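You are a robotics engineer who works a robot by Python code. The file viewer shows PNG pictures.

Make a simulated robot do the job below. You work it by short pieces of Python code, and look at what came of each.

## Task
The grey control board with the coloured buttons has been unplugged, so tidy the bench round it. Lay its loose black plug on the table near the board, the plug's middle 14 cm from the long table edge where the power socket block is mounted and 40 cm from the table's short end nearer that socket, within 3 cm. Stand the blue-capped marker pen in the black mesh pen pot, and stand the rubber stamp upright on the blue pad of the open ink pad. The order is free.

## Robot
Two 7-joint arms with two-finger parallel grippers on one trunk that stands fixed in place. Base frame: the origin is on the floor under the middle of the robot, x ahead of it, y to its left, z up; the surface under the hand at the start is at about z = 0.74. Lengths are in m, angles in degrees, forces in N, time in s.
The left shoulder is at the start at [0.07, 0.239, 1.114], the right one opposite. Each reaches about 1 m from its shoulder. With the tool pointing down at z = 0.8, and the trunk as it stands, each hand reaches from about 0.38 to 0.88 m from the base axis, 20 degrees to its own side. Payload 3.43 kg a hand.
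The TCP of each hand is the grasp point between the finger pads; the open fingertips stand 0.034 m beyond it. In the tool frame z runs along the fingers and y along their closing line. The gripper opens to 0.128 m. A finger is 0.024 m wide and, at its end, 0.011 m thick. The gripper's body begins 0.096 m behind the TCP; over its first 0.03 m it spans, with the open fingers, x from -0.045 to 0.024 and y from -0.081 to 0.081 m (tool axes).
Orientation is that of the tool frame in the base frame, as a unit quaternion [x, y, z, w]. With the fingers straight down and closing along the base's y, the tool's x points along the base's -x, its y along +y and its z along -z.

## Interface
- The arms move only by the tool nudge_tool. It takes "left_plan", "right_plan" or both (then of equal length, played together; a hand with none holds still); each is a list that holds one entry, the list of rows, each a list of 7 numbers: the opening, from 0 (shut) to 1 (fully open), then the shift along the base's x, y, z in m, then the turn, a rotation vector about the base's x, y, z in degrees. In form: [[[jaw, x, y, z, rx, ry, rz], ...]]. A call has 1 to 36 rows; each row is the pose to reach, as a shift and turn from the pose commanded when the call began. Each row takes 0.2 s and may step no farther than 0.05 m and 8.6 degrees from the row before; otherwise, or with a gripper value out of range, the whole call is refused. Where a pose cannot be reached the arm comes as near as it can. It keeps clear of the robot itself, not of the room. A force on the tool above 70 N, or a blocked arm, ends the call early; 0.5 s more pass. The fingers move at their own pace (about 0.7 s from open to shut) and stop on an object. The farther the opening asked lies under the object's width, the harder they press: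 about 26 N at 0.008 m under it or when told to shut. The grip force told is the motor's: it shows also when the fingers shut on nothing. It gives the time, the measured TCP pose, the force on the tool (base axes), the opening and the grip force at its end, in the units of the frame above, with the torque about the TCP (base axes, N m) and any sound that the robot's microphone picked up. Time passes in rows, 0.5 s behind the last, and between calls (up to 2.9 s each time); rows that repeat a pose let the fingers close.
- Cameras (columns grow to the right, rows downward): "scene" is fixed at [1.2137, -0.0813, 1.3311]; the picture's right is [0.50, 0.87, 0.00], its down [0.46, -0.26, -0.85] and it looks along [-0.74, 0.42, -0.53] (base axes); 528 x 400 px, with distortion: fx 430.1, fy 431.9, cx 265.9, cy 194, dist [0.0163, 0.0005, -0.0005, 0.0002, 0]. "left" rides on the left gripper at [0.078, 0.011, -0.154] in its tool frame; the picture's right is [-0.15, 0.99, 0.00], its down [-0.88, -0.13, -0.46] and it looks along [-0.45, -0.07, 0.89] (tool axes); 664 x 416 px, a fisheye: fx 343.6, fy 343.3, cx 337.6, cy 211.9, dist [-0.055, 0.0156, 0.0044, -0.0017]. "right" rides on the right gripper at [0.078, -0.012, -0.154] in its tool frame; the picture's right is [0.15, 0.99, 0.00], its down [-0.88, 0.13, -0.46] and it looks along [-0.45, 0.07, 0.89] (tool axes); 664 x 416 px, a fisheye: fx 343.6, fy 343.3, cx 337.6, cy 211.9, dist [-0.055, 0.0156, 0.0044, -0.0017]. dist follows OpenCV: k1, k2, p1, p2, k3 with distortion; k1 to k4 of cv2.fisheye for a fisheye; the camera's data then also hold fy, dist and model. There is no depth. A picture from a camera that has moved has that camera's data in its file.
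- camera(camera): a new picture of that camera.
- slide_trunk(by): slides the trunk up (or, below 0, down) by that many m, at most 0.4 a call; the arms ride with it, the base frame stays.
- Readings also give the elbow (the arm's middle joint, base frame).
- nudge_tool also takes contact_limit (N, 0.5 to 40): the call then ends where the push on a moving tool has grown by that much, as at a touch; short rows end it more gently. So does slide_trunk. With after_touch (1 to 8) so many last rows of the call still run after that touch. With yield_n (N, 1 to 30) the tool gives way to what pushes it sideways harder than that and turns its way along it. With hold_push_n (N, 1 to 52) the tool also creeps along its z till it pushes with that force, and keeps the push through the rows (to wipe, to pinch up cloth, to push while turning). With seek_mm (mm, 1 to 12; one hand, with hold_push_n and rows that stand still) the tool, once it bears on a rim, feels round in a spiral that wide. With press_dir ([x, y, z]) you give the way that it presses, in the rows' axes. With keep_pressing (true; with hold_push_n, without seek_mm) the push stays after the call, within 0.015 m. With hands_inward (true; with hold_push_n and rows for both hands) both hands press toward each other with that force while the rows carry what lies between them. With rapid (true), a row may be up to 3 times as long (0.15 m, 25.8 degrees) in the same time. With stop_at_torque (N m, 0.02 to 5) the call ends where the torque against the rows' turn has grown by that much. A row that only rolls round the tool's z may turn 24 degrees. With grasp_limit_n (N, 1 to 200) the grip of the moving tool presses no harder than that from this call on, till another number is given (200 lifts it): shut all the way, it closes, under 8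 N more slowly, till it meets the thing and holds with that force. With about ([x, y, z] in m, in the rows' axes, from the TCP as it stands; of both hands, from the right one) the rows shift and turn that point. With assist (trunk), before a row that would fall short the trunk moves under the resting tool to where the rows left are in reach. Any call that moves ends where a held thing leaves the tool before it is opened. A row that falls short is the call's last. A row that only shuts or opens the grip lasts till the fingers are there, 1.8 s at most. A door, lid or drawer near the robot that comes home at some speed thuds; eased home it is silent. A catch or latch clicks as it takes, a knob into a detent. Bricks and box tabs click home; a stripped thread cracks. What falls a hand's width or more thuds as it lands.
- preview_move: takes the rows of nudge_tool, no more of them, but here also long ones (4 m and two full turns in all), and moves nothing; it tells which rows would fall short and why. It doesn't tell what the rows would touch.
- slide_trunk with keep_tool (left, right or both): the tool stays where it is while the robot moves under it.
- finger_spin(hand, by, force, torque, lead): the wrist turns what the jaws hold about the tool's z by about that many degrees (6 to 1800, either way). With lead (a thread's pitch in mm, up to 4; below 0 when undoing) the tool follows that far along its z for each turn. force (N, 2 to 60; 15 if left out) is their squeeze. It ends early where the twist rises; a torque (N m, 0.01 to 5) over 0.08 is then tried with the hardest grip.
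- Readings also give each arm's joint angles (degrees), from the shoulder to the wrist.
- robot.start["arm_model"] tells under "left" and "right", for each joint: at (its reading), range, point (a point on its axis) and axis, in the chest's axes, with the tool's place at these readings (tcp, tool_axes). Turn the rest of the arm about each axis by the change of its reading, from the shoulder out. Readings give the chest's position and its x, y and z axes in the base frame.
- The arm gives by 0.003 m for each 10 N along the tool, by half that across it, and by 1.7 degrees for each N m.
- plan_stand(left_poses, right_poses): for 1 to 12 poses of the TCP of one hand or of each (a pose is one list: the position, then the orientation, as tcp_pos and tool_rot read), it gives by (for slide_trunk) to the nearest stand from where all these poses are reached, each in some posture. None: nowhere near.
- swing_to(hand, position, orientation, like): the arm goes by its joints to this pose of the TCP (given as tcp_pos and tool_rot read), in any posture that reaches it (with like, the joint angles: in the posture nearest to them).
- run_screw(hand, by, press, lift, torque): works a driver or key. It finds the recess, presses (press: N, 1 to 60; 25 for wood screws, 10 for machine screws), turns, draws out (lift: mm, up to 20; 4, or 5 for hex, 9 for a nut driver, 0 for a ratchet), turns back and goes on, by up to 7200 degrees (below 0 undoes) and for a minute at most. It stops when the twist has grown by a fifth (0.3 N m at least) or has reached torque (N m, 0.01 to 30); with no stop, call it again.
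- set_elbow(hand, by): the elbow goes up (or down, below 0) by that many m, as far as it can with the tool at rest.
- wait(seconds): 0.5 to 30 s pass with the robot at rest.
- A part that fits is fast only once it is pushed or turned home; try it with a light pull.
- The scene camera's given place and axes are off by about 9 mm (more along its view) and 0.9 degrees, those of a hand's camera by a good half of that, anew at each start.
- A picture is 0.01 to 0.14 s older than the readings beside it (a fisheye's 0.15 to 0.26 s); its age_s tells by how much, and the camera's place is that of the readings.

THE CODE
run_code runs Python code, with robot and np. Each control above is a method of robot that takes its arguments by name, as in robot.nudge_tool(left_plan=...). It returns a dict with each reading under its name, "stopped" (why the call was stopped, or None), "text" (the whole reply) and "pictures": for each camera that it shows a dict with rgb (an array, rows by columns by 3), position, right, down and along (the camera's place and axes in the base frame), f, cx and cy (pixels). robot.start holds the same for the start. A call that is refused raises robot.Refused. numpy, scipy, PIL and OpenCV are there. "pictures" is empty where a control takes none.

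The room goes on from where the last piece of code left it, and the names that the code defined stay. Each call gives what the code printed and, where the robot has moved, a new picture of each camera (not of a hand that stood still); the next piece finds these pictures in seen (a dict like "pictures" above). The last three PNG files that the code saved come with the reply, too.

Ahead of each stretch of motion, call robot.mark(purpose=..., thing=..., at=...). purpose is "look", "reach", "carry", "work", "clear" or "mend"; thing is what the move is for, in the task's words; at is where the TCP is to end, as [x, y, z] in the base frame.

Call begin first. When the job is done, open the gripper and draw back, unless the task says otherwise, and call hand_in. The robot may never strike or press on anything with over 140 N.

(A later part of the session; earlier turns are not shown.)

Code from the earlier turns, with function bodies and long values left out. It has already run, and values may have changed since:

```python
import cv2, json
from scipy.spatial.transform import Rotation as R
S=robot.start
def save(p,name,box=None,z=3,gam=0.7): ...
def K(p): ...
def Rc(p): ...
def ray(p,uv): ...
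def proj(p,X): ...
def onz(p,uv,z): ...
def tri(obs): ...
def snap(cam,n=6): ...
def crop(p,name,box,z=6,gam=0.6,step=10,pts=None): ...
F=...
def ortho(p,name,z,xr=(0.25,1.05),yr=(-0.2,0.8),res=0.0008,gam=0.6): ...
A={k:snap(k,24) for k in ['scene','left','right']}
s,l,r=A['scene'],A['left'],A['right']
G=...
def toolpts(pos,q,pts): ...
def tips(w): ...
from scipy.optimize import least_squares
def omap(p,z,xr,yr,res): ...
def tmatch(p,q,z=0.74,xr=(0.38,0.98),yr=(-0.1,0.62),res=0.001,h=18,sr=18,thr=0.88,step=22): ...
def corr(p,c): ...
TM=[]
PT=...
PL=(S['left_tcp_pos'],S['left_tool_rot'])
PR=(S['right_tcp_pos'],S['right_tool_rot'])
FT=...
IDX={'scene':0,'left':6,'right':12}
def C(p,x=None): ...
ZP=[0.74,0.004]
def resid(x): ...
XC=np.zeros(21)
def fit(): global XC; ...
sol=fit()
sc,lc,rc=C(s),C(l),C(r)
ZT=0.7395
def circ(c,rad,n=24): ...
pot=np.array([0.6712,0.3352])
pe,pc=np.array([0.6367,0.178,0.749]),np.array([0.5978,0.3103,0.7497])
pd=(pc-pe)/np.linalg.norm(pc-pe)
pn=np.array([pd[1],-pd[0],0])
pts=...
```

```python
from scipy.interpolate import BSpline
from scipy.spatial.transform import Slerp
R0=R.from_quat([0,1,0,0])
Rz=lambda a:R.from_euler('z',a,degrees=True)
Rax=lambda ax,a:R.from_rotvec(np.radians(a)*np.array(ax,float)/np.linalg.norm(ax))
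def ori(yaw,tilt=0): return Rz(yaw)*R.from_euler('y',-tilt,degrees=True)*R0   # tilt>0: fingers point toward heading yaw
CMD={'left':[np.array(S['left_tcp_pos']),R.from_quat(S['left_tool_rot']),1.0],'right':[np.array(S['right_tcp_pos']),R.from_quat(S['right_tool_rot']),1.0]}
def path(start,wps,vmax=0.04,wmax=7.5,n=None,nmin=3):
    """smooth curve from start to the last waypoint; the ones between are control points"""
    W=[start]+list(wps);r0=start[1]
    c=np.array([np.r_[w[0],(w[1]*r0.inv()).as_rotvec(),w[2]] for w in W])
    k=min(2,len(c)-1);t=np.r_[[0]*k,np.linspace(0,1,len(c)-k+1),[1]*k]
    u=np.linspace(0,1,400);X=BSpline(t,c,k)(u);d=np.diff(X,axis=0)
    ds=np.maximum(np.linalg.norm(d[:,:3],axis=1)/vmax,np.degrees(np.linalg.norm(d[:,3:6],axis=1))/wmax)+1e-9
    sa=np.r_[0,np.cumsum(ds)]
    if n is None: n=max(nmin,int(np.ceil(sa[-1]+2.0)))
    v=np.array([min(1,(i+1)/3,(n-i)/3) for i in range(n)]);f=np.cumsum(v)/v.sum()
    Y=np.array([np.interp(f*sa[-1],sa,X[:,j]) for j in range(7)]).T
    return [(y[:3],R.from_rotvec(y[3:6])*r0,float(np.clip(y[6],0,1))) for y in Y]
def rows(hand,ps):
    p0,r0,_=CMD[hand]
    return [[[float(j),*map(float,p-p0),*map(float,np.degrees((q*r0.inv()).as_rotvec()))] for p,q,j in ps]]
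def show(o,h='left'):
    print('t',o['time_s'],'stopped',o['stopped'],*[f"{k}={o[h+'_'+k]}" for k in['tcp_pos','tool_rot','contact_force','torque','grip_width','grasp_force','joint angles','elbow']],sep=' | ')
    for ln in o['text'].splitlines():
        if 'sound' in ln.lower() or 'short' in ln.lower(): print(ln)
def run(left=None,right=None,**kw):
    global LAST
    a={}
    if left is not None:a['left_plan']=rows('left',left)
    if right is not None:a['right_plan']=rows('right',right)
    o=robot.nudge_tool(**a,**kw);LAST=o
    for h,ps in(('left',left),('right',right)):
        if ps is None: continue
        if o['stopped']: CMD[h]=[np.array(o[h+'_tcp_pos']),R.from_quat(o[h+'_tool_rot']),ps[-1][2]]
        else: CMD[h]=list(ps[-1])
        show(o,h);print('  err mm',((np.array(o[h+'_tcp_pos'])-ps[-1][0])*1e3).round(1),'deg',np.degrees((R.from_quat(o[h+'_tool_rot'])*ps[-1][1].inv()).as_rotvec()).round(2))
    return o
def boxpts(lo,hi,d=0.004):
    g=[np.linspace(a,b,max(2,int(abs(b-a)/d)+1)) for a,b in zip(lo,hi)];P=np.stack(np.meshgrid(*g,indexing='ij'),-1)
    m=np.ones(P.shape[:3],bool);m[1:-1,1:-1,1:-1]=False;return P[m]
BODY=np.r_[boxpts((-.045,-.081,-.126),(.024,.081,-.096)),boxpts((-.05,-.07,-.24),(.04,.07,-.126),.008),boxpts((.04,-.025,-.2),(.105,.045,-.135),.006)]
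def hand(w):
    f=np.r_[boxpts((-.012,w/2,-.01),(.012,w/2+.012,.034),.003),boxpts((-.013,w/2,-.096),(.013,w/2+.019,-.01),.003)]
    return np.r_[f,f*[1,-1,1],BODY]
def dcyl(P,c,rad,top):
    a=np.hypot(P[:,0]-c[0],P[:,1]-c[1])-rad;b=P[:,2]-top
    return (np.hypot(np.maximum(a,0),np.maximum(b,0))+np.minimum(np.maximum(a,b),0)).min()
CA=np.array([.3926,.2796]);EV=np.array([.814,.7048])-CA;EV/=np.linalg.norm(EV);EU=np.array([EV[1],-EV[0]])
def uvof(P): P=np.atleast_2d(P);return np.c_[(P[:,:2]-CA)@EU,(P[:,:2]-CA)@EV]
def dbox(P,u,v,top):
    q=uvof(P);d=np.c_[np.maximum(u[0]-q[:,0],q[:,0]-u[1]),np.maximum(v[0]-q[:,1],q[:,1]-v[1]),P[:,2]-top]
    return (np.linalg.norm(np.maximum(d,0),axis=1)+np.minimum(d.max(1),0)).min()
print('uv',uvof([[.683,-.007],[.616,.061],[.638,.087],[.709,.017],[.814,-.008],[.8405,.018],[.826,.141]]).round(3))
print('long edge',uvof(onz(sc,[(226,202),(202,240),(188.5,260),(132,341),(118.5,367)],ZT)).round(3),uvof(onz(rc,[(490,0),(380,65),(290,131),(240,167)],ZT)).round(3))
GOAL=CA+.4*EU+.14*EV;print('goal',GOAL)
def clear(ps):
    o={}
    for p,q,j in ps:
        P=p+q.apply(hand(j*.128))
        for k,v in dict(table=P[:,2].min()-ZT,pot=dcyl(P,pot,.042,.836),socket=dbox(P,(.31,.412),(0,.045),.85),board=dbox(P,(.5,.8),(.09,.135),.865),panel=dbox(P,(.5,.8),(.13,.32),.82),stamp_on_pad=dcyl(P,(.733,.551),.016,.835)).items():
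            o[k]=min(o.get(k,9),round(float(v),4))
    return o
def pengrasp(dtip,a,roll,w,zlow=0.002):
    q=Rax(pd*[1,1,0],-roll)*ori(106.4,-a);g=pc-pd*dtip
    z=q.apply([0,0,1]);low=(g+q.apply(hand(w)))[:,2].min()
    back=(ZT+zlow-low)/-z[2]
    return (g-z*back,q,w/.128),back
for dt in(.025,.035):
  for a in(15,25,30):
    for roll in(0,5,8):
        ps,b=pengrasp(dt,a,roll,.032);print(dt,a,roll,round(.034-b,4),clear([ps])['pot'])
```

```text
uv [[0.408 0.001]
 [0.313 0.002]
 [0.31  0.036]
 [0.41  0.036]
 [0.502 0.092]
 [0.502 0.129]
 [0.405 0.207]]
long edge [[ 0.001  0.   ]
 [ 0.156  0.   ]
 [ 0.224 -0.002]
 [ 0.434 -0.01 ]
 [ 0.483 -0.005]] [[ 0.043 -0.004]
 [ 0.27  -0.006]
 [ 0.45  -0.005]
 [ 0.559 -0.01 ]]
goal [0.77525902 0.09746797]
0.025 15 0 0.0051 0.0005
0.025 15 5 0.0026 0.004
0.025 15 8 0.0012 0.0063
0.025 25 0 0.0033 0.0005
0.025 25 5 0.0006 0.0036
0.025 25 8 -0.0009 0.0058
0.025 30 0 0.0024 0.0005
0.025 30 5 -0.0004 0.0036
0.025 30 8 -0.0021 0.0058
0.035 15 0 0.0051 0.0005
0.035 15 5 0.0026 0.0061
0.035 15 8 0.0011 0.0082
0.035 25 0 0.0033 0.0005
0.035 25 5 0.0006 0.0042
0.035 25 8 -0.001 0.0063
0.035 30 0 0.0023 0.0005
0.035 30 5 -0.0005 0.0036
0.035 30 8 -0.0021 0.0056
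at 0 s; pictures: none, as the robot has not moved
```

```python
def hand(w):
    f=np.r_[boxpts((-.012,w/2,-.012),(.012,w/2+.0115,.034),.003),boxpts((-.012,w/2,-.05),(.012,w/2+.016,-.012),.003),boxpts((-.012,w/2,-.096),(.012,w/2+.0175,-.05),.003)]
    return np.r_[f,f*[1,-1,1],BODY]
GOAL=CA+.4*EU+.135*EV
pg,b=pengrasp(.027,20,3,.030,.0015);print(pg[0],round(.034-b,4),clear([pg]))
stamp=np.array([.6283,.4488]);padc=np.array([.7327,.5508])
seq=[(np.r_[stamp,.92],ori(50),.5),(np.r_[stamp,.815],ori(50),.5),(np.r_[padc,.87],ori(58),.2),(np.r_[padc,.828],ori(58),.2),(np.r_[padc,.90],ori(58),.5),
 (pg[0]-pg[1].apply([0,0,.12]),pg[1],.23),pg,(pg[0]+[0,0,.2],pg[1],.1),(np.array([.65,.32,.99]),ori(45,60),.1),(np.array([.66,.325,.87]),ori(45,52),.1),
 (np.array([.64,.30,.93]),ori(45,45),.4),(np.array([.80,.13,.90]),ori(26,11),.5),(np.array([.823,.139,.79]),ori(26,11),.5),(np.array([.77,.09,.79]),ori(55,11),.5)]
print(robot.preview_move(left_plan=rows('left',seq[:11]))['text'])
rp=[tuple(CMD['right'])]*10+[(np.array([.55,-.2,1.13]),CMD['right'][1],1.)]*4
print(robot.preview_move(left_plan=rows('left',seq),right_plan=rows('right',rp))['text'])
for x in seq[5:]: print(clear([x]))
```

```text
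[0.6010002  0.29405027 0.77839128] 0.0033 {'table': 0.0015, 'pot': 0.0066, 'socket': 0.1772, 'board': 0.318, 'panel': 0.3286, 'stamp_on_pad': 0.1662}
left hand would fall short: row 3, 4, 5, 10, 11 (row 3: joint 1, 2 at its end (1 is at the shoulder); short by 0.017 m and 1.0 degrees; another posture of the arm reaches the last pose; with assist the robot looks for a place from which the rows are in reach)
left hand would fall short: row 3, 4, 5, 10, 11, 12, 13, 14 (row 3: joint 1, 2 at its end (1 is at the shoulder); short by 0.017 m and 1.0 degrees; another posture of the arm reaches the last pose; with assist the robot looks for a place from which the rows are in reach)
{'table': 0.1141, 'pot': 0.0276, 'socket': 0.2233, 'board': 0.3709, 'panel': 0.3702, 'stamp_on_pad': 0.1961}
{'table': 0.0015, 'pot': 0.0066, 'socket': 0.1772, 'board': 0.318, 'panel': 0.3286, 'stamp_on_pad': 0.1662}
{'table': 0.202, 'pot': 0.1093, 'socket': 0.2074, 'board': 0.3449, 'panel': 0.3578, 'stamp_on_pad': 0.2771}
{'table': 0.2231, 'pot': 0.1266, 'socket': 0.1756, 'board': 0.3056, 'panel': 0.3307, 'stamp_on_pad': 0.2378}
{'table': 0.1001, 'pot': 0.0036, 'socket': 0.1175, 'board': 0.2653, 'panel': 0.2766, 'stamp_on_pad': 0.1844}
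{'table': 0.158, 'pot': 0.0615, 'socket': 0.1587, 'board': 0.2829, 'panel': 0.3052, 'stamp_on_pad': 0.2222}
{'table': 0.1248, 'pot': 0.159, 'socket': 0.1188, 'board': 0.071, 'panel': 0.0761, 'stamp_on_pad': 0.365}
{'table': 0.0148, 'pot': 0.1278, 'socket': 0.0596, 'board': 0.0354, 'panel': 0.0469, 'stamp_on_pad': 0.3261}
{'table': 0.0148, 'pot': 0.1527, 'socket': 0.0429, 'board': 0.0187, 'panel': 0.0489, 'stamp_on_pad': 0.382}
at 0 s; pictures: scene
```

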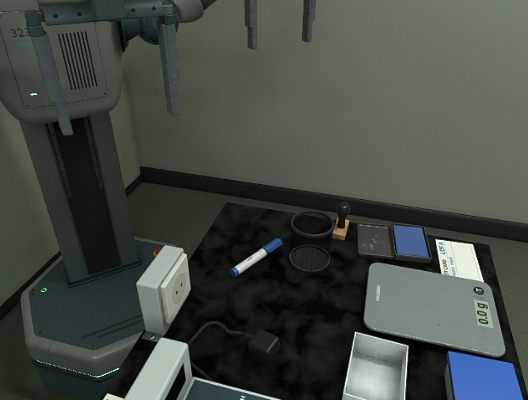

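```python
AM=S['arm_model'];CH=np.array(S['chest position']);CAX=np.array(S['chest axes']).T
def fk(q,h='left',full=False):
    m=AM[h];Rm=np.eye(3);t=np.zeros(3);pts=[]
    for i in range(7):
        a=np.array(m['axis'][i]);a=a/np.linalg.norm(a);p=np.array(m['point'][i]);pts.append(CH+CAX@(Rm@p+t))
        Ri=R.from_rotvec(a*np.radians(q[i]-m['at'][i])).as_matrix()
        t=t+Rm@(p-Ri@p);Rm=Rm@Ri
    P=CH+CAX@(Rm@np.array(m['tcp'])+t);Q=R.from_matrix(CAX@Rm@np.array(m['tool_axes']).T)
    return (P,Q,np.array(pts)) if full else (P,Q)
def ik(P,Q,q0,h='left',ez=None):
    rg=np.array(AM[h]['range'])
    def f(q):
        p,r_,pts=fk(q,h,True)
        return np.r_[(p-P)*1000,np.degrees((r_*Q.inv()).as_rotvec())*5,(q-q0)*0.02,0 if ez is None else (pts[3,2]-ez)*100]
    so=least_squares(f,np.clip(q0,rg[:,0]+1.1,rg[:,1]-1.1),bounds=(rg[:,0]+1,rg[:,1]-1))
    return so.x,np.linalg.norm(so.fun[:6])
qs=np.array(AM['left']['at']);print(fk(qs)[0])
for ez in(1.05,1.12,1.2):
    q=np.array([90,45,70,70,-90,95,-120.]);print('ez',ez)
    best=min([ik(seq[0][0],seq[0][1],np.array([90,45,a,70,b,95,-120.]),ez=ez) for a in(-70,70) for b in(-80,80)],key=lambda x:round(x[1]/5)*1000+abs(x[0]-qs).sum())
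    q=best[0]
    for x in seq:
        q,e=ik(x[0],x[1],q,ez=ez);print(q.round(0),round(e,1),fk(q,full=True)[2][3].round(2))
    for t in np.linspace(0,1,6):
        p,r_=fk(qs+(best[0]-qs)*t);print('   swing',p.round(3),r_.apply([0,0,1]).round(2))
```

```text
[0.36746086 0.43413401 1.12904073]
ez 1.05
[  72.   55.  -55.   88. -101.  109. -101.] 0.0 [0.33 0.57 1.05]
[  74.   58.  -75.   88.  -99.   91. -101.] 0.0 [0.32 0.58 1.05]
[  76.   41.  -52.   45. -118.  102. -125.] 0.0 [0.4  0.5  1.05]
[  76.   43.  -64.   44. -109.   94. -124.] 0.0 [0.4  0.51 1.05]
[  76.   39.  -41.   45. -128.  108. -128.] 0.0 [0.41 0.49 1.05]
[ 70.  62. -63. 108. -88.  83. -31.] 0.0 [0.28 0.61 1.05]
[ 75.  58. -87. 104. -93.  64. -30.] 0.0 [0.31 0.59 1.05]
[ 73.  53. -51. 105. -88.  97. -25.] 0.0 [0.34 0.57 1.05]
[  97.   41. -101.  121. -140.  114.  -64.] 2.2 [0.41 0.5  1.15]
[  79.   43.  -92.  115. -148.  109.  -68.] 0.0 [0.4  0.5  1.05]
[  83.   42.  -84.  118. -135.  114.  -70.] 0.6 [0.41 0.5  1.08]
[  79.   12.  -61.   58. -124.  102. -116.] 0.0 [0.49 0.3  1.05]
[  81.   11.  -85.   47. -108.   81. -117.] 0.0 [0.49 0.29 1.05]
[  81.    9.  -88.   57. -108.   88.  -77.] 0.0 [0.49 0.28 1.05]
   swing [0.367 0.434 1.129] [ 0.  0. -1.]
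   swing [0.389 0.511 1.09 ] [ 0.08 -0.1  -0.99]
   swing [0.425 0.55  1.026] [ 0.1  -0.18 -0.98]
   swing [0.482 0.545 0.961] [ 0.07 -0.21 -0.97]
   swing [0.554 0.505 0.921] [ 0.02 -0.16 -0.99]
   swing [0.628 0.449 0.92 ] [-0. -0. -1.]
ez 1.12
[  91.   58.  -85.   88.  -90.   96. -100.] 0.0 [0.32 0.59 1.12]
[  93.   58. -105.   88.  -88.   78. -100.] 0.0 [0.33 0.58 1.12]
[  92.   45.  -97.   45.  -85.   87. -122.] 0.0 [0.4  0.52 1.12]
[  93.   44. -110.   44.  -75.   79. -123.] 0.0 [0.4  0.51 1.12]
[  91.   45.  -88.   45.  -92.   93. -122.] 0.0 [0.4  0.52 1.12]
[ 92.  65. -93. 108. -81.  70. -32.] 0.0 [0.28 0.61 1.12]
[  94.   56. -114.  104.  -85.   50.  -30.] 0.0 [0.33 0.58 1.12]
[ 90.  58. -76. 105. -80.  84. -26.] 0.0 [0.32 0.59 1.12]
[  98.   41. -101.  121. -140.  114.  -64.] 0.8 [0.41 0.5  1.16]
[  93.   41. -110.  115. -140.  101.  -57.] 0.0 [0.42 0.49 1.12]
[  92.   42.  -95.  118. -130.  109.  -64.] 0.0 [0.41 0.5  1.12]
[  91.   15.  -88.   58. -101.   88. -111.] 0.0 [0.49 0.32 1.12]
[  93.    8. -120.   47.  -77.   66. -116.] 0.0 [0.5  0.27 1.12]
[  93.    7. -115.   57.  -85.   74.  -76.] 0.0 [0.5  0.26 1.12]
   swing [0.367 0.434 1.129] [ 0.  0. -1.]
   swing [0.386 0.507 1.083] [ 0.07 -0.15 -0.99]
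   swing [0.425 0.535 1.012] [ 0.09 -0.27 -0.96]
   swing [0.486 0.518 0.947] [ 0.05 -0.3  -0.95]
   swing [0.558 0.479 0.912] [ 0.   -0.22 -0.97]
   swing [0.628 0.449 0.92 ] [-0. -0. -1.]
ez 1.2
[ 112.   56. -118.   88.  -77.   81. -102.] 0.0 [0.32 0.58 1.2 ]
[ 112.   51. -137.   88.  -73.   62. -103.] 0.0 [0.34 0.56 1.2 ]
[ 107.   38. -146.   45.  -46.   71. -129.] 0.1 [0.41 0.49 1.19]
[ 104.   37. -146.   44.  -46.   68. -130.] 0.4 [0.42 0.48 1.17]
[ 109.   39. -141.   45.  -51.   76. -128.] 0.0 [0.41 0.49 1.2 ]
[ 117.   61. -126.  108.  -72.   56.  -36.] 0.0 [0.29 0.6  1.2 ]
[ 111.   48. -142.  104.  -72.   34.  -35.] 0.0 [0.36 0.54 1.2 ]
[ 112.   58. -107.  105.  -71.   70.  -30.] 0.0 [0.31 0.59 1.2 ]
[ 106.   39. -112.  121. -134.  109.  -57.] 0.0 [0.41 0.49 1.2 ]
[ 107.   34. -130.  115. -132.   90.  -46.] 0.0 [0.43 0.46 1.2 ]
[ 106.   39. -115.  118. -123.   97.  -55.] 0.0 [0.41 0.48 1.2 ]
[ 104.   12. -119.   58.  -75.   72. -111.] 0.0 [0.49 0.3  1.2 ]
[ 100.    2. -146.   47.  -50.   55. -122.] 0.6 [0.5  0.24 1.16]
[ 103.   -2. -146.   57.  -53.   57.  -82.] 0.2 [0.49 0.21 1.19]
   swing [0.367 0.434 1.129] [ 0.  0. -1.]
   swing [0.385 0.499 1.069] [ 0.07 -0.23 -0.97]
   swing [0.431 0.506 0.988] [ 0.07 -0.39 -0.92]
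   swing [0.499 0.467 0.922] [ 0.02 -0.43 -0.9 ]
   swing [0.567 0.43  0.894] [-0.03 -0.3  -0.95]
   swing [0.628 0.449 0.92 ] [-0.  0. -1.]
at 0 s; pictures: none, as the robot has not moved
```

```python
robot.mark(purpose='reach',thing='rubber stamp',at=[*map(float,stamp),0.815])
P1=np.r_[stamp,.925];Q1=ori(50)
o=robot.swing_to(hand='left',position=P1.tolist(),orientation=Q1.as_quat().tolist(),like=[91,58,-84,88,-90,97,-100])
show(o);print(o['text'])
CMD['left']=[P1,Q1,1.0]
```

```text
t | 5.5 | stopped | None | tcp_pos=[0.6283, 0.4495, 0.9253] | tool_rot=[-0.423, 0.906, 0.0, -0.001] | contact_force=[1.5, 0.5, 1.0] | torque=[0.01, -0.03, -0.02] | grip_width=0.1282 | grasp_force=0.1 | joint angles=[89.3, 58.7, -81.1, 89.5, -90.5, 98.1, -99.3] | elbow=[0.3212, 0.5875, 1.1161]
time_s: 5.5
left_tcp_pos: [0.6283, 0.4495, 0.9253]
left_tool_rot: [-0.423, 0.906, 0.0, -0.001]
left_contact_force: [1.5, 0.5, 1.0]
left_torque: [0.01, -0.03, -0.02]
left_grip_width: 0.1282
left_grasp_force: 0.1
left_joint angles: [89.3, 58.7, -81.1, 89.5, -90.5, 98.1, -99.3]
left_elbow: [0.3212, 0.5875, 1.1161]
right_tcp_pos: [0.6482, 0.0235, 1.1295]
right_tool_rot: [0.001, 1.0, -0.001, -0.001]
right_contact_force: [-0.4, 0.2, 0.4]
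right_torque: [-0.04, -0.02, 0.01]
right_grip_width: 0.1281
right_grasp_force: 0.1
right_joint angles: [105.6, 4.8, -73.7, 65.6, -82.5, 112.0, -115.5]
right_elbow: [0.4799, -0.2433, 1.2382]
trunk travel left (down, up): [-0.594, 0.346]
chest position: [0.003, 0.0022, 1.1144]
chest axes: [[1.0, 0.0, -0.0045], [0.0, 1.0, -0.0018], [0.0045, 0.0018, 1.0]]
at 5 s; pictures: scene, left
```

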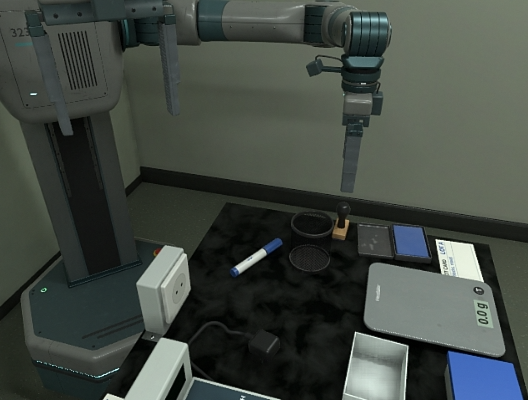

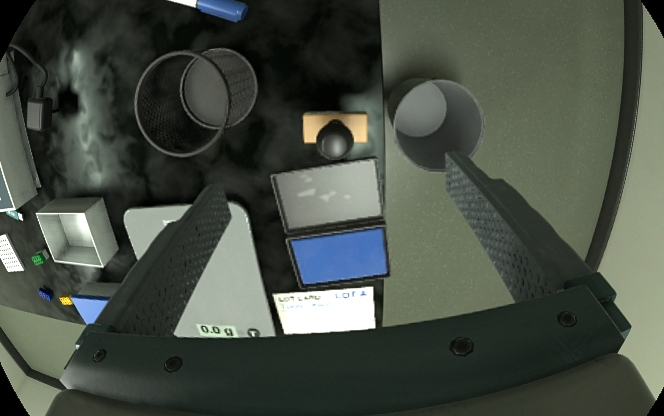

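```python
def snapc(cam,n=6):
    p=snap(cam,n);p['cam']=cam;return p
l1=snapc('left');s1=snapc('scene',10)
def rect(c,L,W,hd,z):
    a=np.array([np.cos(np.radians(hd)),np.sin(np.radians(hd))]);b=np.array([-a[1],a[0]])
    return np.array([[*(np.array(c)+a*i*L/2+b*j*W/2),z] for i in(-1,1) for j in(-1,1)])
def sph(p,c,rad):
    d=np.array(c)-p['position'];d/=np.linalg.norm(d);a=np.cross(d,[1,0,0]);a/=np.linalg.norm(a);b=np.cross(d,a);t=np.linspace(0,2*np.pi,16)
    return np.array(c)+rad*(np.outer(np.cos(t),a)+np.outer(np.sin(t),b))
pts2=np.r_[pts,rect(stamp,.062,.027,132,.756),rect(padc,.101,.063,141,.7526),sph(C(l1),[*stamp,.806],.0145)]
crop(C(l1),'a.png',(120,0,410,300),z=4,pts=pts2,step=20)
crop(C(s1),'b.png',(280,30,420,250),z=5,pts=toolpts(o['left_tcp_pos'],o['left_tool_rot'],tips(.128)+[[.078,.011,-.154],[.105,.011,-.135],[.105,.011,-.2],[-.045,0,-.096],[.024,0,-.096]]))
crop(C(s1),'c.png',(170,300,300,400),z=8,gam=0.45)
```

```text
at 5 s; pictures: a.png, b.png, c.png
```

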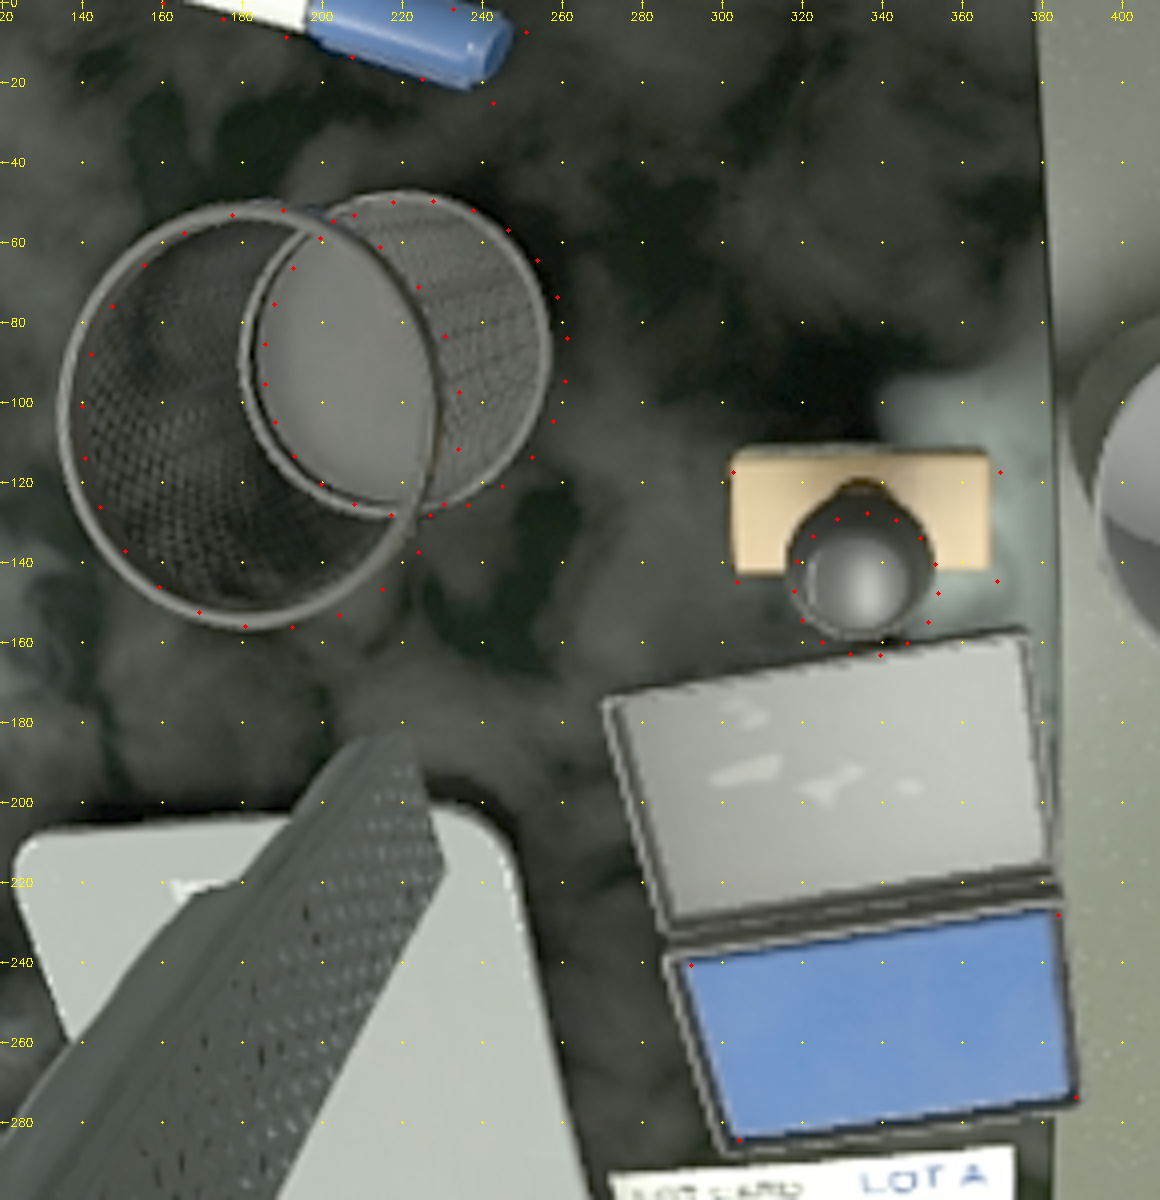

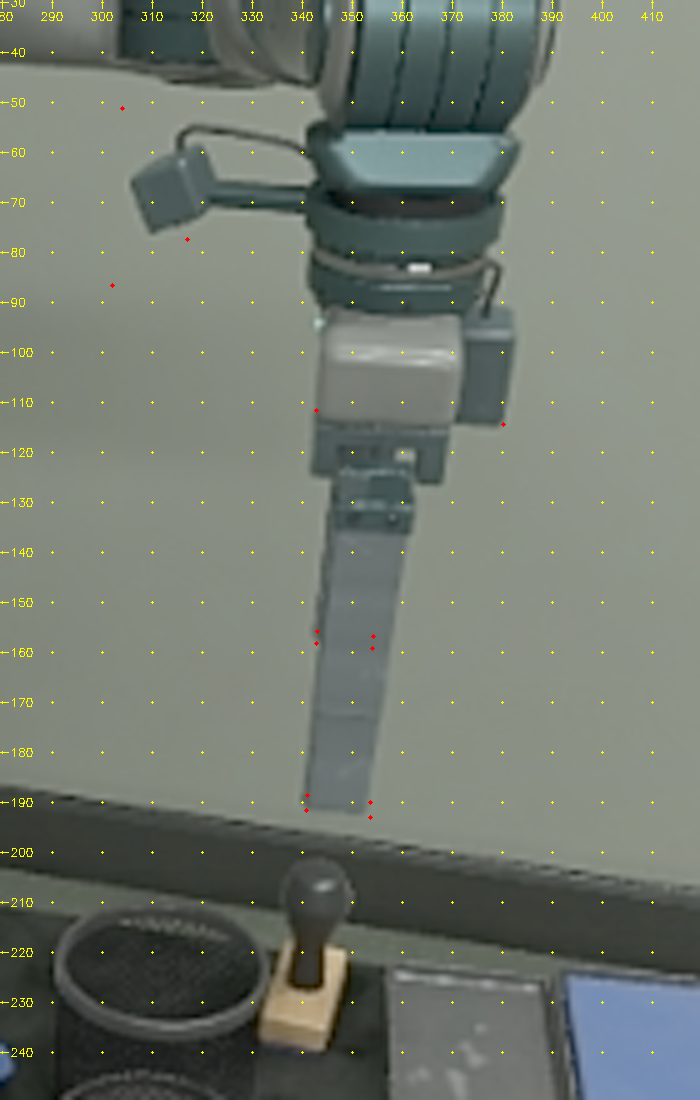

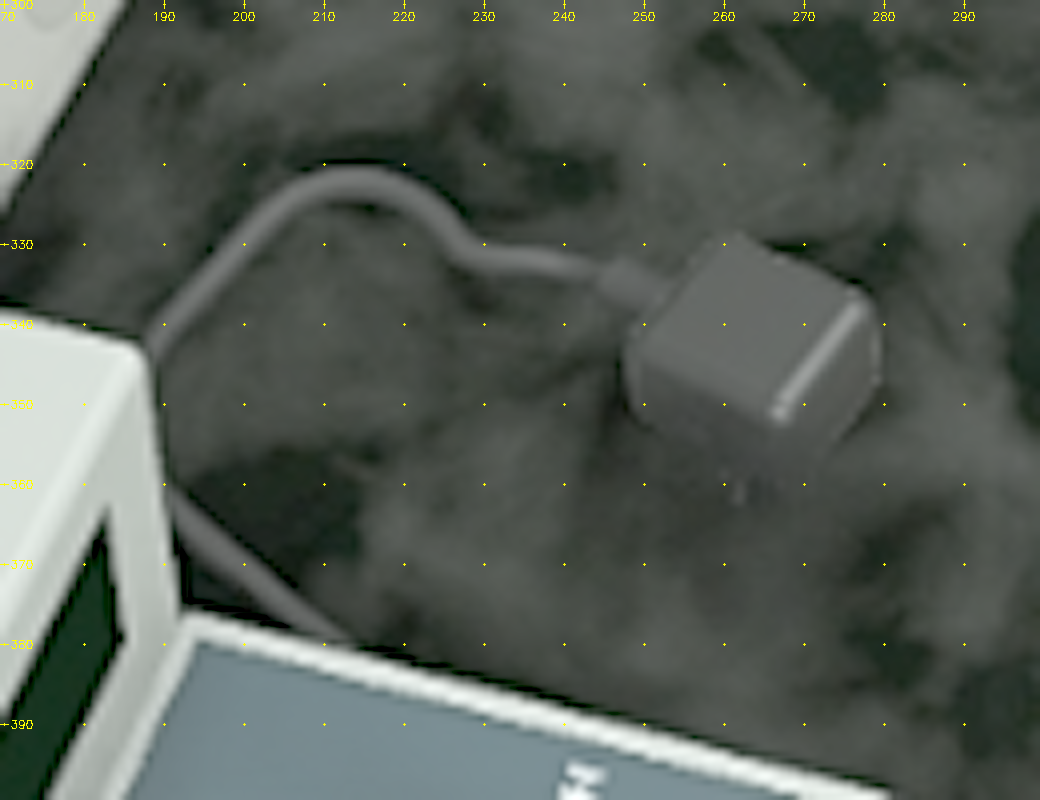

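```python
def addtm(p,q,**kw):
    m=tmatch(C(p),C(q),z=XC[18],sr=10,**kw);print(p['cam'],q['cam'],len(m),np.median([x[1] for x in m],0) if m else '')
    if m: TM.append((p,q,np.array([x[2] for x in m]),np.array([x[3] for x in m])))
for p in(s,l,r): addtm(p,l1)
for k,uv in dict(pad1=(381.5,227),pad2=(386,272.7),pad3=(303,284),pad4=(289.3,240),potbot=(218.3,88),pottop=(181.7,103.2),knob=(334.7,141),card1=(373,286),captip=(243.5,13)).items(): F[k].append((l1,uv))
P_1=(o['left_tcp_pos'],o['left_tool_rot'])
FT+=[(s1,P_1,.012,-1,.0105,(340.2,191.3)),(s1,P_1,-.012,-1,.0105,(352.8,192.5))]
sol=fit();print(sol.fun[-30:].round(1))
for k,ob in {**F,**G}.items():
    X,e=tri([(C(p),uv) for p,uv in ob]); print(k,X.round(4),e)
cs=onz(C(l1),[(302,114),(367,113.5),(367,142),(303,143)],.756);print(cs,cs.mean(0))
```

```text
scene left 7 [ 0.00038136 -0.0032535 ]
left left 20 [-0.00019675 -0.00378404]
right left 15 [ 0.00081897 -0.00349894]
scene [-1.5  3.6  9.5] [-0.15  0.25 -0.31] sd [1.4 1.3 1.4] [0.07 0.09 0.06]
left [ 2.7 -3.  11.5] [-0.3  -0.15 -0.08] sd [0.4 0.6 1. ] [0.04 0.05 0.08]
right [ 3.3 -0.1  1.7] [ 0.06  0.11 -0.04] sd [0.5 0.6 1.3] [0.09 0.08 0.06]
[ 7.401e-01  4.000e-04 -5.000e-04] [0.0012 0.0003 0.001 ] med res 0.32481761711211643
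[-1.1 -1.2 -0.3  0.4  0.6 -2.6  1.1 -0.2  2.4 -0.4 -0.1 -0.1 -1.5  0.8
  0.3  0.5  0.2  0.6  0.1  0.7  0.3 -0.9 -0.6 -0.9 -1.  -0.8  1.6 -0.4
  2.  -0.3]
cornerA [0.3935 0.2785 0.7397] [array([0.3, 0. ]), array([-0.4, -0.1])]
cornerB [0.8147 0.7002 0.7375] [array([-0.8,  0.5]), array([ 0.3, -0. ]), array([0.3, 0.5])]
card1 [0.7462 0.6136 0.7397] [array([-0.1,  0.1]), array([0. , 0.2]), array([0. , 0.1]), array([ 0.2, -0.2])]
card2 [0.7991 0.6714 0.741 ] [array([ 0. , -0.1]), array([0.1, 0. ]), array([-0.2, -0.1])]
card3 [0.8392 0.5255 0.7412] [array([-0.2, -0.3]), array([0.1, 0.4])]
pad1 [0.6749 0.5554 0.7527] [array([-0.3,  0. ]), array([-0.1,  0.1]), array([-0.3,  0.4]), array([1.1, 0. ])]
pad2 [0.7145 0.6021 0.7535] [array([ 0.4, -0.1]), array([-0.2,  0.3]), array([-0.2, -0.3]), array([ 0.4, -0.2])]
pad3 [0.7931 0.54   0.7534] [array([-0.2,  0.3]), array([0.5, 0.3]), array([ 0.2, -0.5]), array([-0.7,  0.1])]
pad4 [0.7521 0.4911 0.7538] [array([-0.1, -0. ]), array([-0.6, -0.5]), array([0.2, 1.3]), array([ 1.1, -0.7])]
capjoin [0.6111 0.2611 0.7521] [array([-1. , -0.2]), array([1.3, 0.4]), array([-0.4, -0.1])]
captip [0.5981 0.3081 0.7517] [array([ 0.4, -0.5]), array([-0.6, -0.6]), array([-0.5,  0.3]), array([0.2, 0.8])]
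penend [0.6368 0.1763 0.7494] [array([-0.9, -0.3]), array([ 0.9, -0. ]), array([-0.2,  0.3])]
potbot [0.6712 0.3332 0.7457] [array([-0.2,  0.5]), array([-0.1,  0.7]), array([ 0.4, -0.4]), array([ 0.5, -0.2])]
pottop [0.6717 0.3331 0.8333] [array([-0.1,  0. ]), array([ 0. , -0.6]), array([0.3, 0.3]), array([-1.1,  0.5])]
knob [0.6285 0.4463 0.8061] [array([ 0.1, -0.4]), array([-0.5, -1.1]), array([-0.2,  0.2]), array([-0.9,  1.9])]
stampc1 [0.6393 0.4152 0.7551] [array([ 0.2, -0.1]), array([0.2, 0.5]), array([-0.3, -0.8])]
stampc2 [0.6584 0.4327 0.7561] [array([-0.7, -0.1]), array([1.6, 1.3]), array([-0.8, -1.1])]
stampc3 [0.6174 0.4791 0.7578] [array([ 0.2, -0.3]), array([0.1, 0.1]), array([-0.4, -0.2])]
p_cable_-y [0.8184 0.1172 0.7788] [array([-0.3,  0. ]), array([0.2, 0.5]), array([-0. , -0.2])]
p_cable_+y [0.8045 0.1469 0.7774] [array([-0.3,  0.6]), array([ 0.7, -0.5]), array([-0.1,  0.4])]
p_far_+y [0.8329 0.1595 0.7835] [array([-0.1,  0.1]), array([0.1, 0.1])]
p_far_-y [0.8482 0.1322 0.7835] [array([ 0.4, -0.2]), array([-0.4, -0.1])]
relief [0.7956 0.1241 0.7723] [array([ 0.9, -0.5]), array([-0.7,  0.1]), array([-0.2, -0.3])]
cabletop [0.7652 0.0776 0.792 ] [array([-2.7,  1.2]), array([2.8, 1. ])]
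cablebend [0.777  0.109  0.7716] [array([ 3.1, -1.6]), array([-3.2, -1.1])]
boardpanelcorner [0.841  0.0179 0.7966] [array([ 0.1, -0. ]), array([-0., -0.])]
boardtopcorner [0.8401 0.017  0.8639] [array([-0.2,  0.1]), array([0.2, 0.1])]
[[0.63779638 0.41439761 0.756     ]
 [0.59777265 0.45887465 0.756     ]
 [0.61805955 0.47778028 0.756     ]
 [0.65888497 0.43327767 0.756     ]] [0.62812839 0.44608255 0.756     ]
at 5 s; pictures: none, as the robot has not moved
```

```python
ZT=0.740
stamp=np.array([.6283,.4460]);padc=np.array([.7337,.5472]);pot=np.array([.6715,.3332])
robot.mark(purpose='reach',thing='rubber stamp',at=[*map(float,stamp),0.813])
ps=path(CMD['left'],[(np.r_[stamp,.813],ori(50),.42)],vmax=.03)
ps+=[(ps[-1][0],ps[-1][1],0.)]
o=run(ps,grasp_limit_n=15)
```

```text
t | 10.4 | stopped | None | tcp_pos=[0.6287, 0.4459, 0.8139] | tool_rot=[-0.422, 0.906, -0.001, -0.003] | contact_force=[0.7, 0.2, -0.2] | torque=[0.0, -0.01, 0.0] | grip_width=0.0285 | grasp_force=15.3 | joint angles=[79.1, 58.4, -83.0, 89.0, -95.6, 87.5, -99.7] | elbow=[0.3188, 0.5876, 1.0714]
  err mm [ 0.4 -0.1  0.9] deg [-0.25  0.26 -0.05]
at 10 s; pictures: scene, left
```

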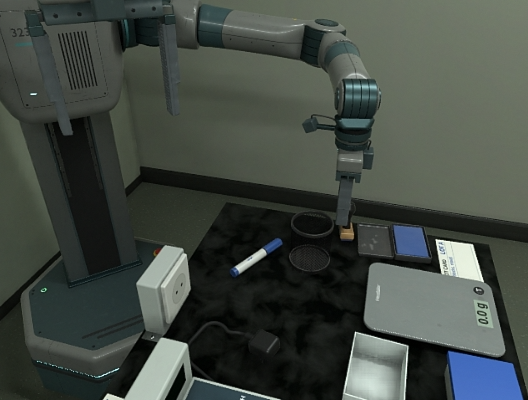

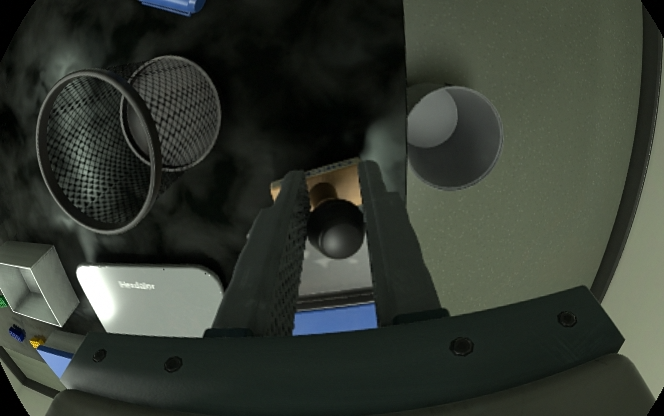

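```python
l2=snapc('left');s2=snapc('scene',10);r2=snapc('right',10)
pp=np.r_[rect(stamp,.060,.028,132,.756),[[*stamp,.806]]]
tp=toolpts(o['left_tcp_pos'],o['left_tool_rot'],tips(.0285))
crop(C(l2),'a.png',(230,120,440,340),z=5,pts=np.r_[pp,tp,sph(C(l2),[*stamp,.806],.015)],step=20)
crop(C(s2),'b.png',(310,170,400,260),z=10,pts=np.r_[pp,tp])
crop(C(r2),'c.png',(520,100,620,200),z=9,pts=np.r_[pp,tp])
print(o['text'])
```

```text
time_s: 10.4
left_tcp_pos: [0.6287, 0.4459, 0.8139]
left_tool_rot: [-0.422, 0.906, -0.001, -0.003]
left_contact_force: [0.7, 0.2, -0.2]
left_torque: [0.0, -0.01, 0.0]
left_grip_width: 0.0285
left_grasp_force: 15.3
left_joint angles: [79.1, 58.4, -83.0, 89.0, -95.6, 87.5, -99.7]
left_elbow: [0.3188, 0.5876, 1.0714]
right_tcp_pos: [0.6478, 0.0233, 1.1296]
right_tool_rot: [0.001, 1.0, -0.001, -0.001]
right_contact_force: [-0.2, 0.1, 0.3]
right_torque: [-0.04, 0.04, 0.01]
right_grip_width: 0.1281
right_grasp_force: 0.1
right_joint angles: [105.6, 4.8, -73.7, 65.8, -82.4, 112.1, -115.4]
right_elbow: [0.4799, -0.2433, 1.2382]
left joints allow a turn about the tool's z of: [70.0, -270.0]
trunk travel left (down, up): [-0.594, 0.346]
chest position: [0.0031, 0.0023, 1.1144]
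chest axes: [[1.0, 0.0, -0.0046], [0.0, 1.0, -0.0019], [0.0046, 0.0019, 1.0]]
at 10 s; pictures: a.png, b.png, c.png
```

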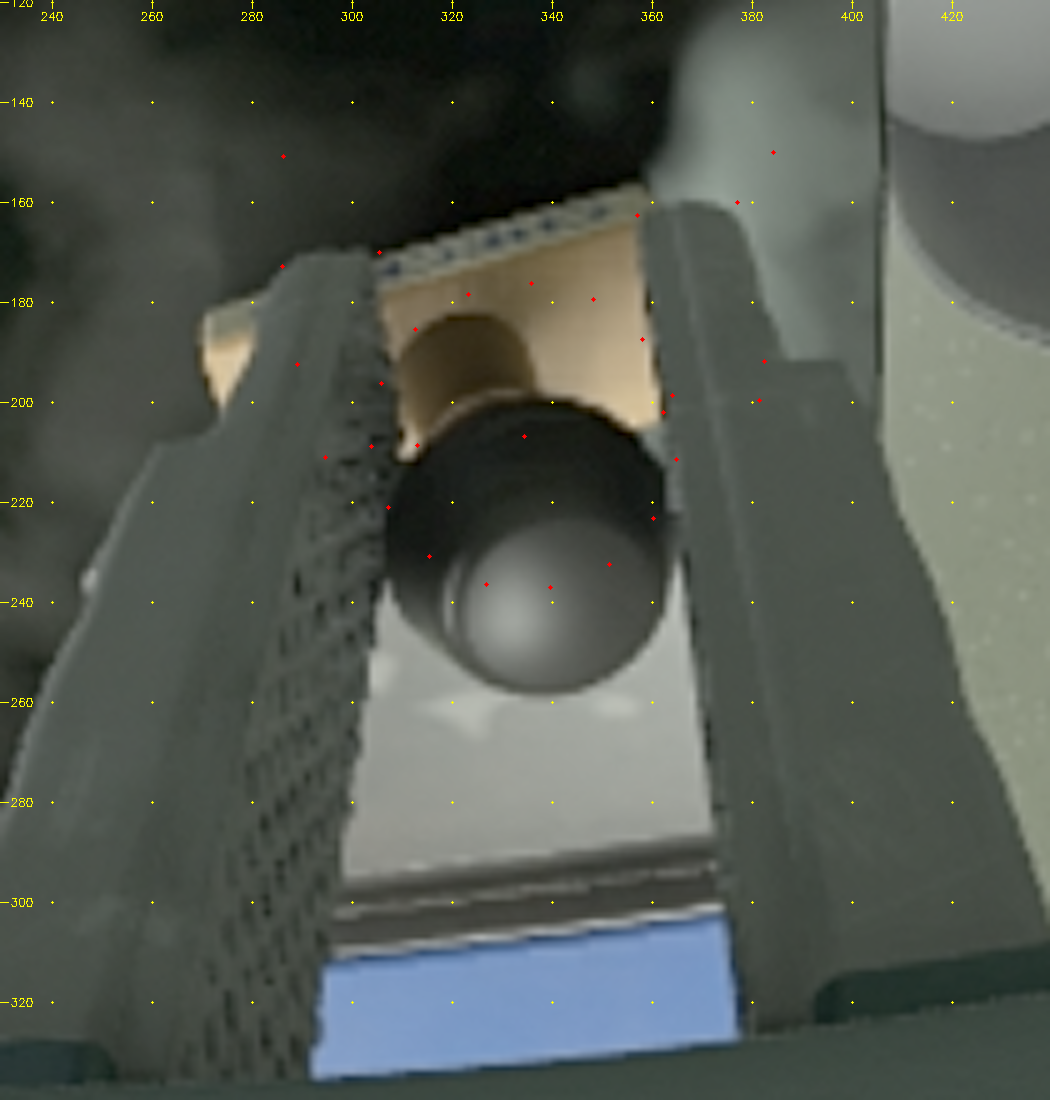

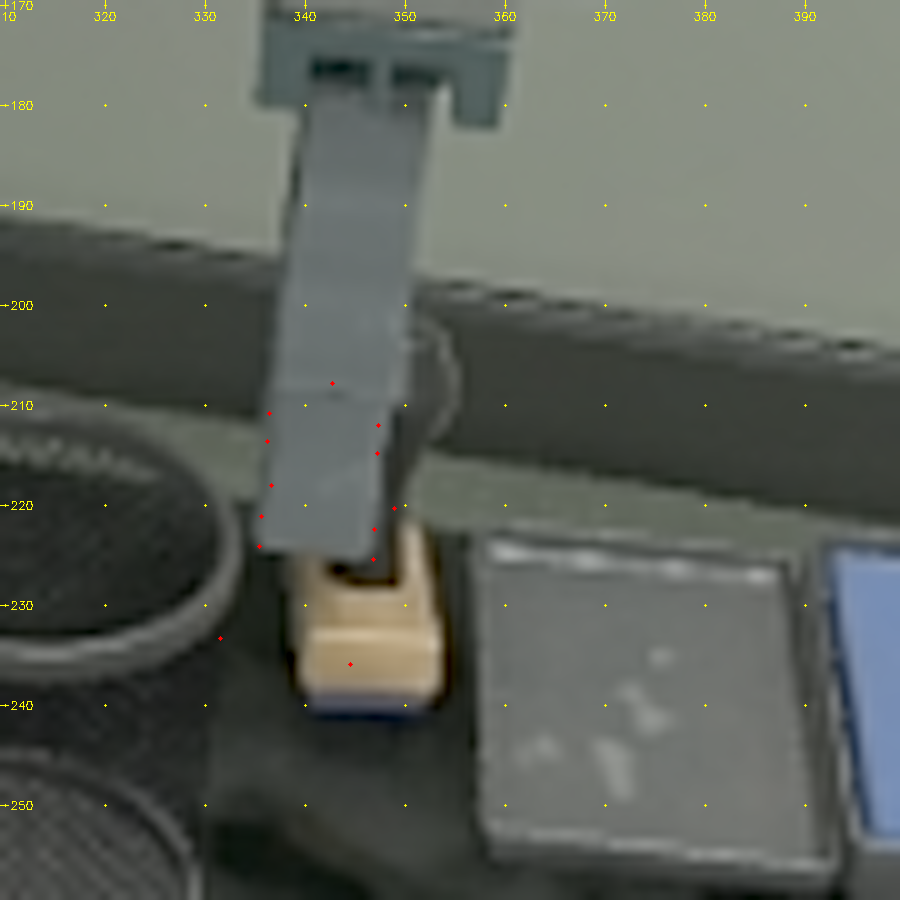

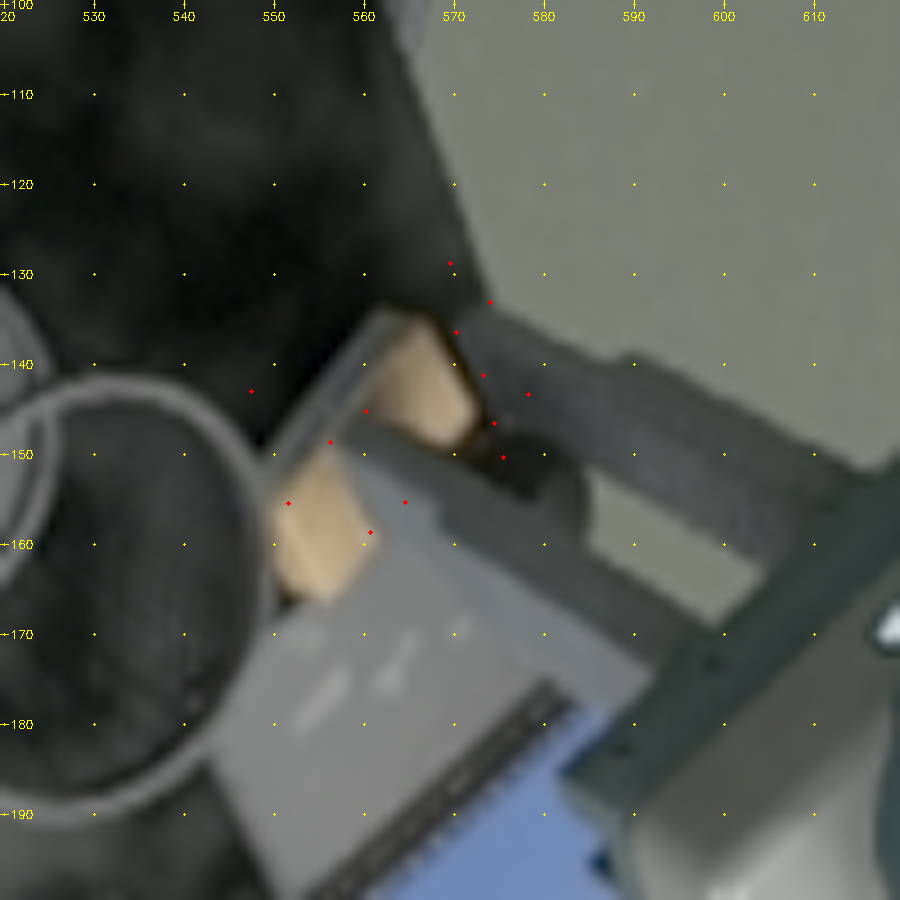

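```python
Pn=np.array(o['left_tcp_pos']);Qn=R.from_quat(o['left_tool_rot'])
H={'knob':[(l2,(335.5,228.5)),(s2,(348.3,208)),(r2,(578,155))],
'c_near_-':[(l2,(270,187.5)),(s2,(339.5,233)),(r2,(549.5,156))],
'c_far_-':[(s2,(353.7,233)),(r2,(555,167))],
'c_near_+':[(l2,(365,160.5)),(r2,(567,133.5))],
'c_far_+':[(s2,(351.7,221.5)),(r2,(572.5,145))]}
for k,ob in H.items():
    X,e=tri([(C(p),uv) for p,uv in ob]); print(k,X.round(4),'tool',Qn.inv().apply(X-Pn).round(4),e)
print(np.abs(seen['left']['rgb'].astype(float)-l2['rgb'])[150:270,260:380].mean())
lid=onz(C(l1),[(269.5,175),(376,157),(286,234)],.748);print(lid)
```

```text
knob [0.6358 0.4542 0.8077] tool [-0.0109 -0.      0.0062] [array([ 1.5, -0.4]), array([-0.2, -0.1]), array([-0.2,  0.5])]
c_near_- [0.6583 0.4192 0.7685] tool [ 0.0011 -0.0399  0.0453] [array([-1., -1.]), array([0.3, 0.1]), array([ 0.3, -0.2])]
c_far_- [0.6759 0.4403 0.7713] tool [-0.0263 -0.0397  0.0424] [array([-0.5,  0.5]), array([0.7, 0.4])]
c_near_+ [0.6092 0.4537 0.7589] tool [0.0062 0.0199 0.055 ] [array([ 0.8, -1.5]), array([0. , 0.6])]
c_far_+ [0.6262 0.4787 0.7568] tool [-0.0239  0.023   0.0569] [array([-0.2,  0.2]), array([0.2, 0.1])]
0.7180015432098765
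[[0.70952165 0.42950748 0.748     ]
 [0.62451786 0.49689559 0.748     ]
 [0.75326476 0.48492678 0.748     ]]
at 10 s; pictures: none, as the robot has not moved
```

```python
robot.mark(purpose='mend',thing='rubber stamp',at=[0.643,0.4475,0.779])
p,q,_=CMD['left']
ps=[(p,q,w/.128) for w in(.032,.037,.043,.050,.060,.075,.088)]
o=run(ps)
l3=snapc('left');s3=snapc('scene',10);r3=snapc('right',10)
pp=np.r_[rect([.643,.4475],.060,.028,143.7,.757),[[.643,.4475,.806]]]
crop(C(l3),'a.png',(230,120,440,340),z=5,pts=pp,step=20)
crop(C(s3),'b.png',(310,170,400,260),z=8,pts=pp)
crop(C(r3),'c.png',(520,100,620,200),z=8,pts=pp)
```

```text
t | 12.1 | stopped | None | tcp_pos=[0.63, 0.4447, 0.8117] | tool_rot=[-0.422, 0.906, 0.0, -0.002] | contact_force=[-0.2, 0.0, -0.8] | torque=[0.01, -0.01, 0.01] | grip_width=0.0878 | grasp_force=0.0 | joint angles=[79.0, 58.4, -83.0, 89.0, -95.7, 87.5, -99.6] | elbow=[0.3188, 0.5876, 1.0714]
  err mm [ 1.7 -1.3 -1.3] deg [-0.1   0.21 -0.05]
at 12 s; pictures: scene, left, a.png, b.png, c.png
```

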